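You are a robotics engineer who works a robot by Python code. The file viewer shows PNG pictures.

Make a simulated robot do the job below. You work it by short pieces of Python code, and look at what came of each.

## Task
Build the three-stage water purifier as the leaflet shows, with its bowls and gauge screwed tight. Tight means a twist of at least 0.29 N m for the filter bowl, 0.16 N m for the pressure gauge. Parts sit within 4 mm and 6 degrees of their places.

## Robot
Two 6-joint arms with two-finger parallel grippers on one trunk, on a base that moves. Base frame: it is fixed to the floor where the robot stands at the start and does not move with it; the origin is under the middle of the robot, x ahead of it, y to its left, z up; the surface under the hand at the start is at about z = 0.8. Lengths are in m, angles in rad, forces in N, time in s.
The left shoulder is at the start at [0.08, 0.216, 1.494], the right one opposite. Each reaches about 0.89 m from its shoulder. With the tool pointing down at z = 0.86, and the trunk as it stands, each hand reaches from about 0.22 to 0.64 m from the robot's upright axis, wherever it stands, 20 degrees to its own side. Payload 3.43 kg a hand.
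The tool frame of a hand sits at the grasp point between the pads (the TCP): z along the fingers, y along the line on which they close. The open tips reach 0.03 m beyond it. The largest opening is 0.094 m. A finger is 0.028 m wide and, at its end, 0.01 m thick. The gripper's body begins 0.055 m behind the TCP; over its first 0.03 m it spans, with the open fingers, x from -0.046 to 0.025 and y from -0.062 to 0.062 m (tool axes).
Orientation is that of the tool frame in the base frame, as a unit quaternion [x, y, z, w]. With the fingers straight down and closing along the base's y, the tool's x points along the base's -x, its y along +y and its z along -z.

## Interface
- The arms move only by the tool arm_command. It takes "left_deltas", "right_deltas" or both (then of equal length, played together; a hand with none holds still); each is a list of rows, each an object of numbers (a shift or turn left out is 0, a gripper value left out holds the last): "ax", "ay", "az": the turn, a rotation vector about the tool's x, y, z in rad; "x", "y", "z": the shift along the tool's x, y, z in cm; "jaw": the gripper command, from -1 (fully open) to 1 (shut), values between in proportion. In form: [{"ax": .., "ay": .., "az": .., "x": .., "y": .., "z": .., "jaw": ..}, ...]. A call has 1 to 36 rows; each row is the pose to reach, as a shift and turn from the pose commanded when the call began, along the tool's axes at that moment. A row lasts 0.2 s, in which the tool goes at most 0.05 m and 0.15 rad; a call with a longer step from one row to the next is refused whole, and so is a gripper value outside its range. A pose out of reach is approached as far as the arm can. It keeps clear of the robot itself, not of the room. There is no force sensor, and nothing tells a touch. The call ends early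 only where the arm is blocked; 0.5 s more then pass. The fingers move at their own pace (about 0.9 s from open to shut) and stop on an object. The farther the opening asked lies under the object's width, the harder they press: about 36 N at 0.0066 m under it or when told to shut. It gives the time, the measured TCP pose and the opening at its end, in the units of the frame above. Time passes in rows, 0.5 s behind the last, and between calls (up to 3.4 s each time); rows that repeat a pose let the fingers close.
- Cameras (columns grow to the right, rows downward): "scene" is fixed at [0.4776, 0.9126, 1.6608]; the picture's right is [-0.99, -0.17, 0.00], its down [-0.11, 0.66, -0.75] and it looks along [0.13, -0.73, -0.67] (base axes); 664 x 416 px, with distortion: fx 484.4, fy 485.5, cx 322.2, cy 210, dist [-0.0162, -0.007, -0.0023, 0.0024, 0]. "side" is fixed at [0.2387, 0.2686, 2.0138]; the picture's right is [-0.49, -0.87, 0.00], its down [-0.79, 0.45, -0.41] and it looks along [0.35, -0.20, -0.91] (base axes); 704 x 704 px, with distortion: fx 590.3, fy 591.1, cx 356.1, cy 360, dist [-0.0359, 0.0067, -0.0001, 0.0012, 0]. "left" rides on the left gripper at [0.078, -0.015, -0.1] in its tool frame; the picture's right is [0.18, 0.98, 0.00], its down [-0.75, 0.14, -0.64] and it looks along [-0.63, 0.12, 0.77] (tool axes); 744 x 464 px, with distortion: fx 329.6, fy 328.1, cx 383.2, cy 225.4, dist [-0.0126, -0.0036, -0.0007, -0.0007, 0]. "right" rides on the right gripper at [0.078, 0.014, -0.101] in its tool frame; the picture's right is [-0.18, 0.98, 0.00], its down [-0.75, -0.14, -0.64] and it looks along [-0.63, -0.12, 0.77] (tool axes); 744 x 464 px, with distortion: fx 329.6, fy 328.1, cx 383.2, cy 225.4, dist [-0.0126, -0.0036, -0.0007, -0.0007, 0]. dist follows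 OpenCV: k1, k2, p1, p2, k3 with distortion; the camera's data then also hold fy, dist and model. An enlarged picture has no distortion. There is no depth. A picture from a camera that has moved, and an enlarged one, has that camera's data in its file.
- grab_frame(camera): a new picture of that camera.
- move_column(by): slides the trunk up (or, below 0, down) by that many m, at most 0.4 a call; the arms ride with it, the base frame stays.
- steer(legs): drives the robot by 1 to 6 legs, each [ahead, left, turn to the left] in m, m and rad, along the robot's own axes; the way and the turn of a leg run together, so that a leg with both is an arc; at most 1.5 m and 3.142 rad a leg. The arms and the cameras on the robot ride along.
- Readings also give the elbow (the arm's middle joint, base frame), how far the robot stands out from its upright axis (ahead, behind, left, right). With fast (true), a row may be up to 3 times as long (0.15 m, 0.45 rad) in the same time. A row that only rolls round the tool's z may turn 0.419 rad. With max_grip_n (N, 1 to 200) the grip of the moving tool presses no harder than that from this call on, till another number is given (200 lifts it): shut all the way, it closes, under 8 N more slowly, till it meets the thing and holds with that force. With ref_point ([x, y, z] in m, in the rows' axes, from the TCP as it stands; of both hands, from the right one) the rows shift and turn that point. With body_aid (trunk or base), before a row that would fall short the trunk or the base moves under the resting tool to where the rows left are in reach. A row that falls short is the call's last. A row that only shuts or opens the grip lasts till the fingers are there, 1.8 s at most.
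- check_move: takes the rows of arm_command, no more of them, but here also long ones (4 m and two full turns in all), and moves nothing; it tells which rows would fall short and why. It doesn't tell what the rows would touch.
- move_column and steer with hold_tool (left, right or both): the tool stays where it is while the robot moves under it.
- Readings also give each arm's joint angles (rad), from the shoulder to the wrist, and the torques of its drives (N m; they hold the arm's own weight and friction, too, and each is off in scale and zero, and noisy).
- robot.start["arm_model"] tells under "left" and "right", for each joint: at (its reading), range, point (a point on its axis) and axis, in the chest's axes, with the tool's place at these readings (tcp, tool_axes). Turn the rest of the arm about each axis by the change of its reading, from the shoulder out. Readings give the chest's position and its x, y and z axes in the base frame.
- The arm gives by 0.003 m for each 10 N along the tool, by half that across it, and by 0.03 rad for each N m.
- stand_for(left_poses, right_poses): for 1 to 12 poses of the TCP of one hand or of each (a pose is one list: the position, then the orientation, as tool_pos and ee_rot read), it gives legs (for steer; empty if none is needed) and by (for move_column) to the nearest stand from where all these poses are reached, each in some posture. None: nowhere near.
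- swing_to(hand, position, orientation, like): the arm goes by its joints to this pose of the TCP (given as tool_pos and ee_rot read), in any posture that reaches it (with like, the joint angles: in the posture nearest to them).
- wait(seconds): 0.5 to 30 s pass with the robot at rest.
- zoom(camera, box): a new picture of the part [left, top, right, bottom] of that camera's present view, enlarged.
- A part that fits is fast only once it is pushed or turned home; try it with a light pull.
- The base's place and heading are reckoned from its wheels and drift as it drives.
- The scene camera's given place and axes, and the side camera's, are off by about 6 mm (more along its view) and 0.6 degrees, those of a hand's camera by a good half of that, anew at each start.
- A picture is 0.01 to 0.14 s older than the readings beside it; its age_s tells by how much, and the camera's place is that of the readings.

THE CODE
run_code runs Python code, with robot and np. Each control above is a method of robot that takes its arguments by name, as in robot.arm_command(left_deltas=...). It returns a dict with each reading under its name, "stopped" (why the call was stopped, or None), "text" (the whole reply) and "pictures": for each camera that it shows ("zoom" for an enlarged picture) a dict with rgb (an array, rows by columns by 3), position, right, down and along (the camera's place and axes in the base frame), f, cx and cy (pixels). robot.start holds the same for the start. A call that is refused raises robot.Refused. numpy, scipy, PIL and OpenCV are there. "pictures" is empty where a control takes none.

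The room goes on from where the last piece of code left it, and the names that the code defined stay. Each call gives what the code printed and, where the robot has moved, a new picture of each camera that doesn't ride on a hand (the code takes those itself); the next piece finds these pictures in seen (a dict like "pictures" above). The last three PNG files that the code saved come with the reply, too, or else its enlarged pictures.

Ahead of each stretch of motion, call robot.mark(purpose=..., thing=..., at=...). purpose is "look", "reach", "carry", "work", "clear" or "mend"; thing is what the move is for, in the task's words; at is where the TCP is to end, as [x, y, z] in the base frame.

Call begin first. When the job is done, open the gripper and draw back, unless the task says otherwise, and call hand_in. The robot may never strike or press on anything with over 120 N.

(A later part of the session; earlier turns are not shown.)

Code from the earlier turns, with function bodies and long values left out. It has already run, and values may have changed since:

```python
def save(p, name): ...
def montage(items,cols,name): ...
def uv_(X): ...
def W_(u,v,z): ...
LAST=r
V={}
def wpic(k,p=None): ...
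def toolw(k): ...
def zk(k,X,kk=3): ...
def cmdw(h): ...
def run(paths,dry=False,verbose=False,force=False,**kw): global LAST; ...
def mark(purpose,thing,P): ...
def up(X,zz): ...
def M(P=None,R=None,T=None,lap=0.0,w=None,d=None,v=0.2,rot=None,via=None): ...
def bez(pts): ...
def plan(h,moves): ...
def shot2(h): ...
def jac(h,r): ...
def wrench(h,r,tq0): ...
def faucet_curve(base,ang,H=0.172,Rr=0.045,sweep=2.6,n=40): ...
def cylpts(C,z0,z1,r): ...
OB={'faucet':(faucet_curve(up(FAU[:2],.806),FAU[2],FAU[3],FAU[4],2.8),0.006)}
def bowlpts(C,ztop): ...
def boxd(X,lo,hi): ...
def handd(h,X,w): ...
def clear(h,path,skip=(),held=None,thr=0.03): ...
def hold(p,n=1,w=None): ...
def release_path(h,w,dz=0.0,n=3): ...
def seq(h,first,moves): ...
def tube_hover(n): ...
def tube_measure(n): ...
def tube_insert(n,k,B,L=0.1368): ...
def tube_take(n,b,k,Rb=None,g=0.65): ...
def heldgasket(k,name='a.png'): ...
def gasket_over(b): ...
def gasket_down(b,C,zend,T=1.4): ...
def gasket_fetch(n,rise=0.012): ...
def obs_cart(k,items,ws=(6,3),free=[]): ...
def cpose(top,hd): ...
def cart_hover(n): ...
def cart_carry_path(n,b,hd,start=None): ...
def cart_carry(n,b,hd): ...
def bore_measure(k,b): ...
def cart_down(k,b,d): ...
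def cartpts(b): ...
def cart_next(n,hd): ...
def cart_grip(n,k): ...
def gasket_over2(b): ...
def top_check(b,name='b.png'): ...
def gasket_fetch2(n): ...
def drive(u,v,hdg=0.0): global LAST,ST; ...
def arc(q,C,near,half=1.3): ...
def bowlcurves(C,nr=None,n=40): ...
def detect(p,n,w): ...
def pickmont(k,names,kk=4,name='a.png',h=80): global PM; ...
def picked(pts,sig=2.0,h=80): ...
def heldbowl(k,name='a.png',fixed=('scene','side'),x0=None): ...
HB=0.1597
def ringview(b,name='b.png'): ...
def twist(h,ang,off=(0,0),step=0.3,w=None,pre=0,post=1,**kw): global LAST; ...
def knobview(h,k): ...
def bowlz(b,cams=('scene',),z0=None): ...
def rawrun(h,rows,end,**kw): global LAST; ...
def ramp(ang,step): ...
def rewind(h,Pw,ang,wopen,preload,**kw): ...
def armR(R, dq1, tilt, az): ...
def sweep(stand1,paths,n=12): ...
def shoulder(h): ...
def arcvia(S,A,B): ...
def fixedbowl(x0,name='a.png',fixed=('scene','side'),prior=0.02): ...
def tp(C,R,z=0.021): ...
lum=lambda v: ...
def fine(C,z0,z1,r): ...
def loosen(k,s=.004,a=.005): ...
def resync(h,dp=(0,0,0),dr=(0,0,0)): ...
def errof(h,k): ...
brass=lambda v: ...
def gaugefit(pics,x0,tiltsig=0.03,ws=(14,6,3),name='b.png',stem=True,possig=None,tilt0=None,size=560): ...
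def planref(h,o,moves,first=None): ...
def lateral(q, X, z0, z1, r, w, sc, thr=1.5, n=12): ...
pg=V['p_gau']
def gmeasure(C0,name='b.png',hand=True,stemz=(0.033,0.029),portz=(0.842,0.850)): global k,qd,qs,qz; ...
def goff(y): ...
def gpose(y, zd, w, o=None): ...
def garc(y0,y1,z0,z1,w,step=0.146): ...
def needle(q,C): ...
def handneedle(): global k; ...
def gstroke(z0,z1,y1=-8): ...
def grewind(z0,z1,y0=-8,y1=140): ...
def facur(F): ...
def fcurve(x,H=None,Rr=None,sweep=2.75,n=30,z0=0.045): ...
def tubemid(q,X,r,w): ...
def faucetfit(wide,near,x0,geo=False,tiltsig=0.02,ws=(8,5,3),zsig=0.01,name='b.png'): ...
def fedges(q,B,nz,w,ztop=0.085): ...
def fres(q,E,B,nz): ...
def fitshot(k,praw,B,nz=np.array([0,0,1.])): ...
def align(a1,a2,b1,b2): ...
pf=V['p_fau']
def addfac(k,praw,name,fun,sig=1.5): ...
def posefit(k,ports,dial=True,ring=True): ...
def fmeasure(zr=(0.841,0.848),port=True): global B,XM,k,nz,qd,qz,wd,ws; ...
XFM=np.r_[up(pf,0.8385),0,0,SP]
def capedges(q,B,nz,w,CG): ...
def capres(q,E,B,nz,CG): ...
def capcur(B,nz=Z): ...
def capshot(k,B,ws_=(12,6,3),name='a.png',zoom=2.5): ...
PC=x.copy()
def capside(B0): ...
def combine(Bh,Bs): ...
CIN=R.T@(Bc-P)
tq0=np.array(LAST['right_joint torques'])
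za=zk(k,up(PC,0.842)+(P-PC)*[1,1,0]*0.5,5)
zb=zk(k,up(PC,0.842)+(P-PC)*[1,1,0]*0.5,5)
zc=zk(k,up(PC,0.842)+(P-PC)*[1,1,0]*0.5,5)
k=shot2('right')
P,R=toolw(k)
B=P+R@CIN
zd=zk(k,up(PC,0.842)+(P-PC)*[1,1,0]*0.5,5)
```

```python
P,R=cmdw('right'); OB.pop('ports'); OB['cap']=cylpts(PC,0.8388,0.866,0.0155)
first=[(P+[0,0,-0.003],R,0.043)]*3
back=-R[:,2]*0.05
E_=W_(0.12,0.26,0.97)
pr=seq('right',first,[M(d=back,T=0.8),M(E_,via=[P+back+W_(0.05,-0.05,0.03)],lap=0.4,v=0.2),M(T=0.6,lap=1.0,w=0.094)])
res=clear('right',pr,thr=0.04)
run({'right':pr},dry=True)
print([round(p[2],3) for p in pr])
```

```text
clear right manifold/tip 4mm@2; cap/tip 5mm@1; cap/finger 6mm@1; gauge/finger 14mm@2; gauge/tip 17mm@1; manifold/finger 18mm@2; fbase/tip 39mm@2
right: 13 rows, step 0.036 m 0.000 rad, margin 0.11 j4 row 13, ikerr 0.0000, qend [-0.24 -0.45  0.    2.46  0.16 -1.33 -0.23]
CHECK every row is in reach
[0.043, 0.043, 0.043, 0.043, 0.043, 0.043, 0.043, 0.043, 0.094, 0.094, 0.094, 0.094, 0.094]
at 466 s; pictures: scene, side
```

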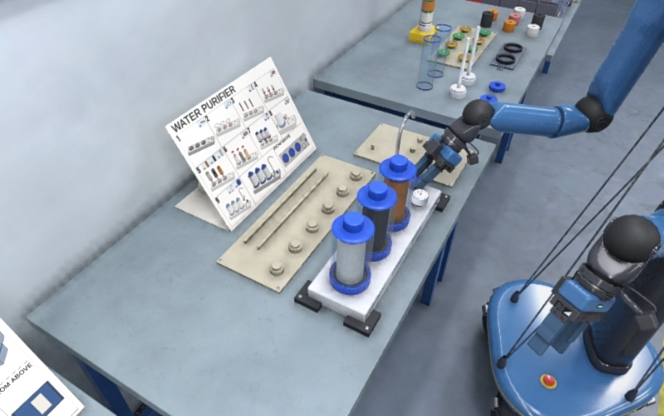

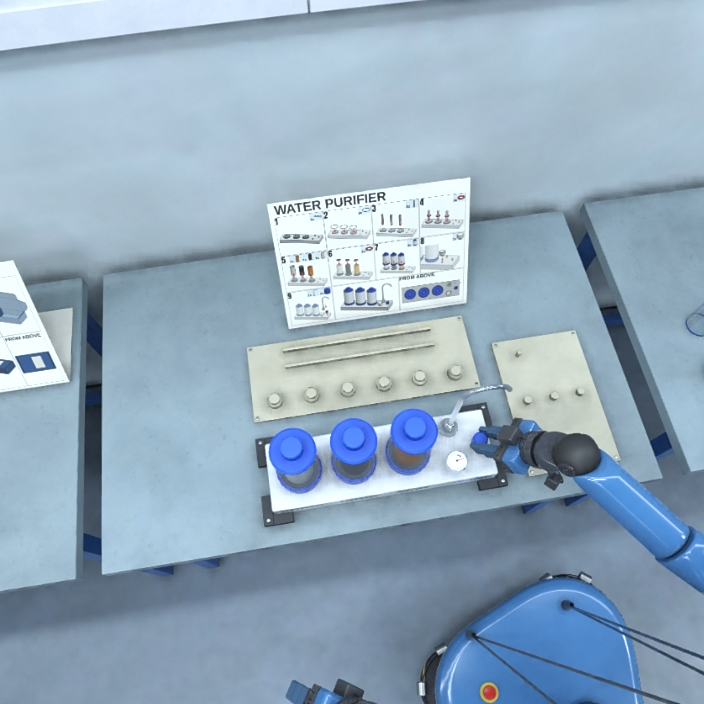

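```python
E_=W_(0.115,0.32,0.98)
pr=seq('right',first,[M(d=back,T=0.8),M(E_,via=[P+back+W_(0.045,-0.04,0.03)],lap=0.4,v=0.2),M(T=0.6,lap=0.8,w=0.094)])
res=clear('right',pr,thr=0.03)
mark('clear','cap',E_)
run({'right':pr})
for b in('B1','B2','B3'):
    C,nr=fixedbowl(np.r_[V[b]+[0,0,0.150],0,0],name='a.png'); print(b,'ring bottom vs boss top',uv_(C-nr*HB-V[b])*1000)
qs=wpic('scene',zk('scene',pg+[0,0,.01],6)); qd=wpic('side',zk('side',pg+[0,0,.01],6))
C,n=gaugefit([qs,qd],np.r_[pg+[0,0,.022],0,0],tiltsig=0.003,name='a.png'); print('dial - port',uv_(C-pg)*1000,'needle',needle(qd,C))
ws=wpic('scene',zk('scene',pf+[0,0,.125],4)); wd=wpic('side',zk('side',pf+[0,0,.105],6))
XM2=faucetfit([ws,wd],[],XFM,tiltsig=0.01,zsig=0.003,name='a.png'); print('faucet',uv_(XM2[:3]-pf)*1000)
Bs=capside(up(PC,0.839))
save(robot.zoom(camera='side',box=[250,290,530,540])['pictures']['zoom'],'a.png')
save(robot.zoom(camera='scene',box=[230,100,530,345])['pictures']['zoom'],'b.png')
save(robot.grab_frame(camera='right')['pictures']['right'],'c.png')
```

```text
clear right manifold/tip 4mm@2; cap/tip 5mm@1; cap/finger 6mm@1; gauge/finger 14mm@2; gauge/tip 17mm@1; manifold/finger 18mm@2
right: 12 rows, step 0.036 m 0.000 rad, margin 0.20 j4 row 12, ikerr 0.0000, qend [-0.11 -0.26  0.    2.37  0.24 -1.44 -0.32]
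t=468.6 right err mm(uvz) [ 0.1 -1.5  2.3] mrad [ 5.1 -0.7  2.2] w 0.094 tq [-0.27, 3.5, 0.48, 7.53, 0.11, 0.61, 0.06] chest z 1.3681
tilt(uv) [-0.0001  0.0005] [('sce', 32, 30), ('sce', 40, 40), ('sce', 40, 40), ('sid', 40, 40), ('sid', 40, 40), ('sid', 37, 37)]
B1 ring bottom vs boss top [ 0.292  -0.1451 -9.4117]
tilt(uv) [0.0001 0.0001] [('sce', 28, 28), ('sce', 40, 40), ('sce', 25, 25), ('sid', 40, 40), ('sid', 40, 40), ('sid', 37, 37)]
B2 ring bottom vs boss top [ 0.1529  0.1028 -9.4333]
tilt(uv) [0.0002 0.0005] [('sce', 27, 26), ('sce', 40, 33), ('sce', 22, 22), ('sid', 40, 40), ('sid', 40, 40), ('sid', 40, 40)]
B3 ring bottom vs boss top [ 0.1073  0.217  -9.4984]
gauge fit [('sce', 37, 34), ('sce', 30, 30), ('sid', 38, 28)]
dial - port [ 0.2481  0.0951 21.8393] needle 14.500000000000002
faucet fit [(31, 31), (38, 34)] pipe radius rel [0.0, -0.01] geo [0.17   0.0447 0.0197]
base [-0.0831  0.4625  0.8381] tilt [0.007  0.0048] spout -0.4639478370814335
faucet [ -0.2643   0.0989 -17.0795]
side [ -0.0849   0.0114 -16.199 ] [29, 12] 0.49
at 469 s; pictures: scene, side, a.png, b.png, c.png
```

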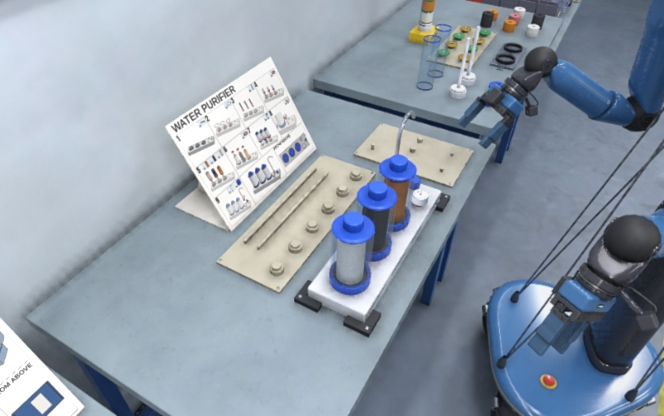

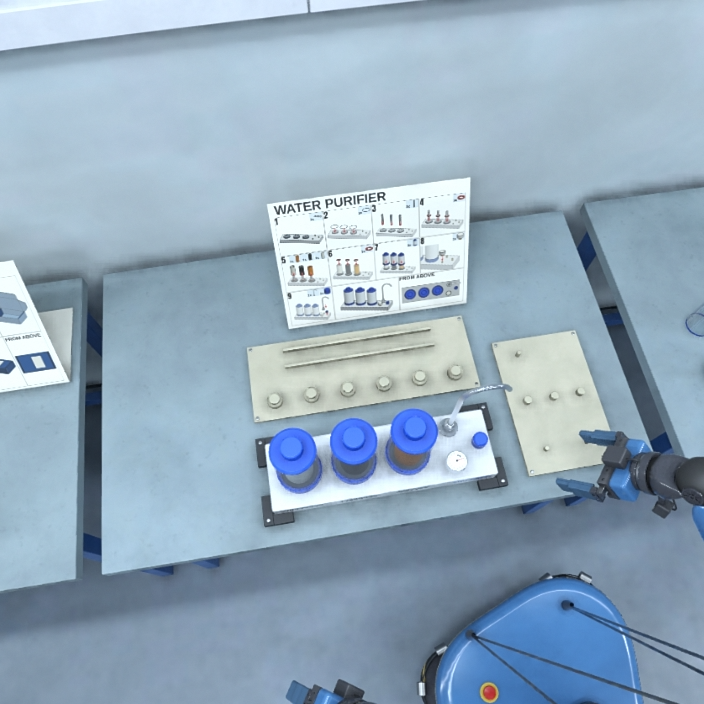

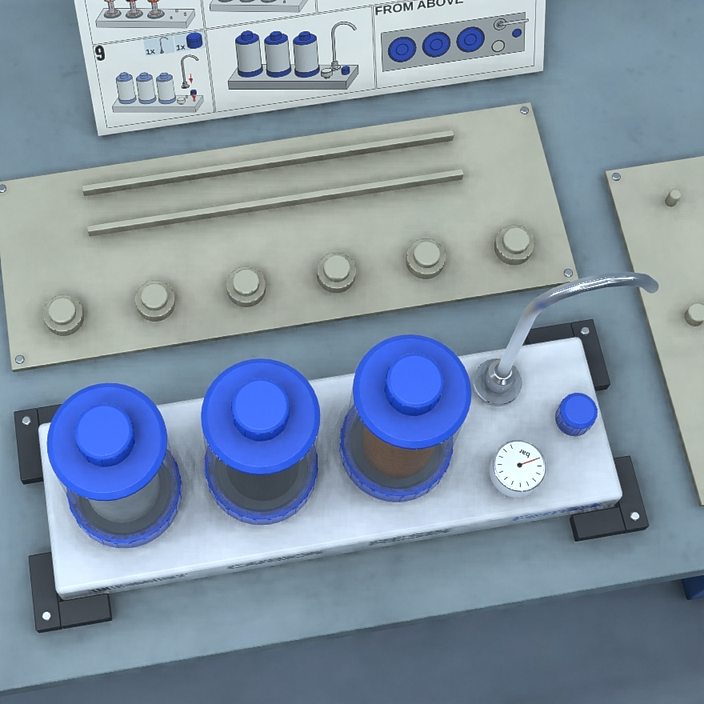

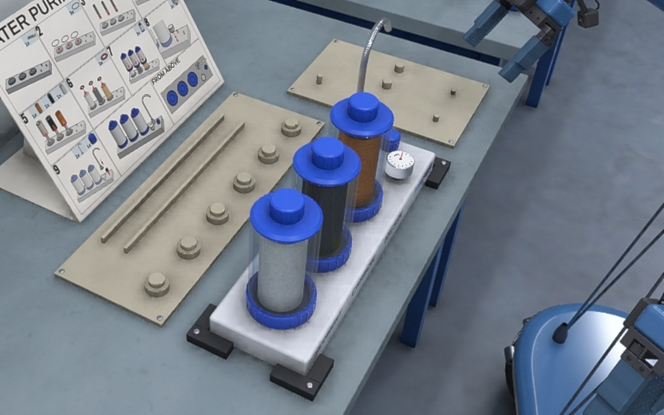

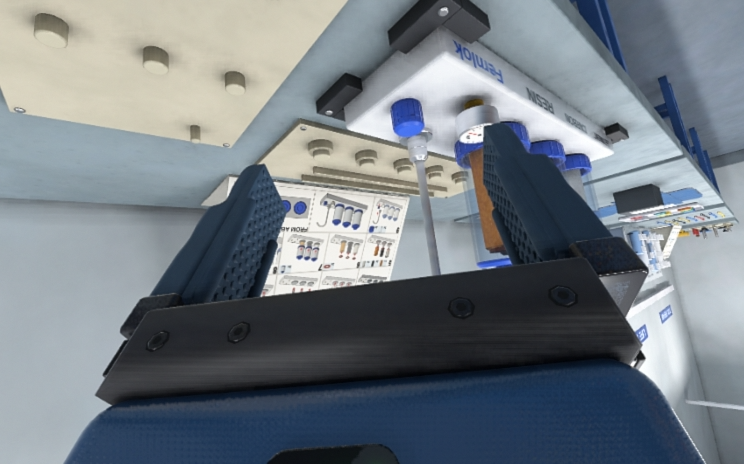

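Request:
hand_in()

```text
Handed in.
```

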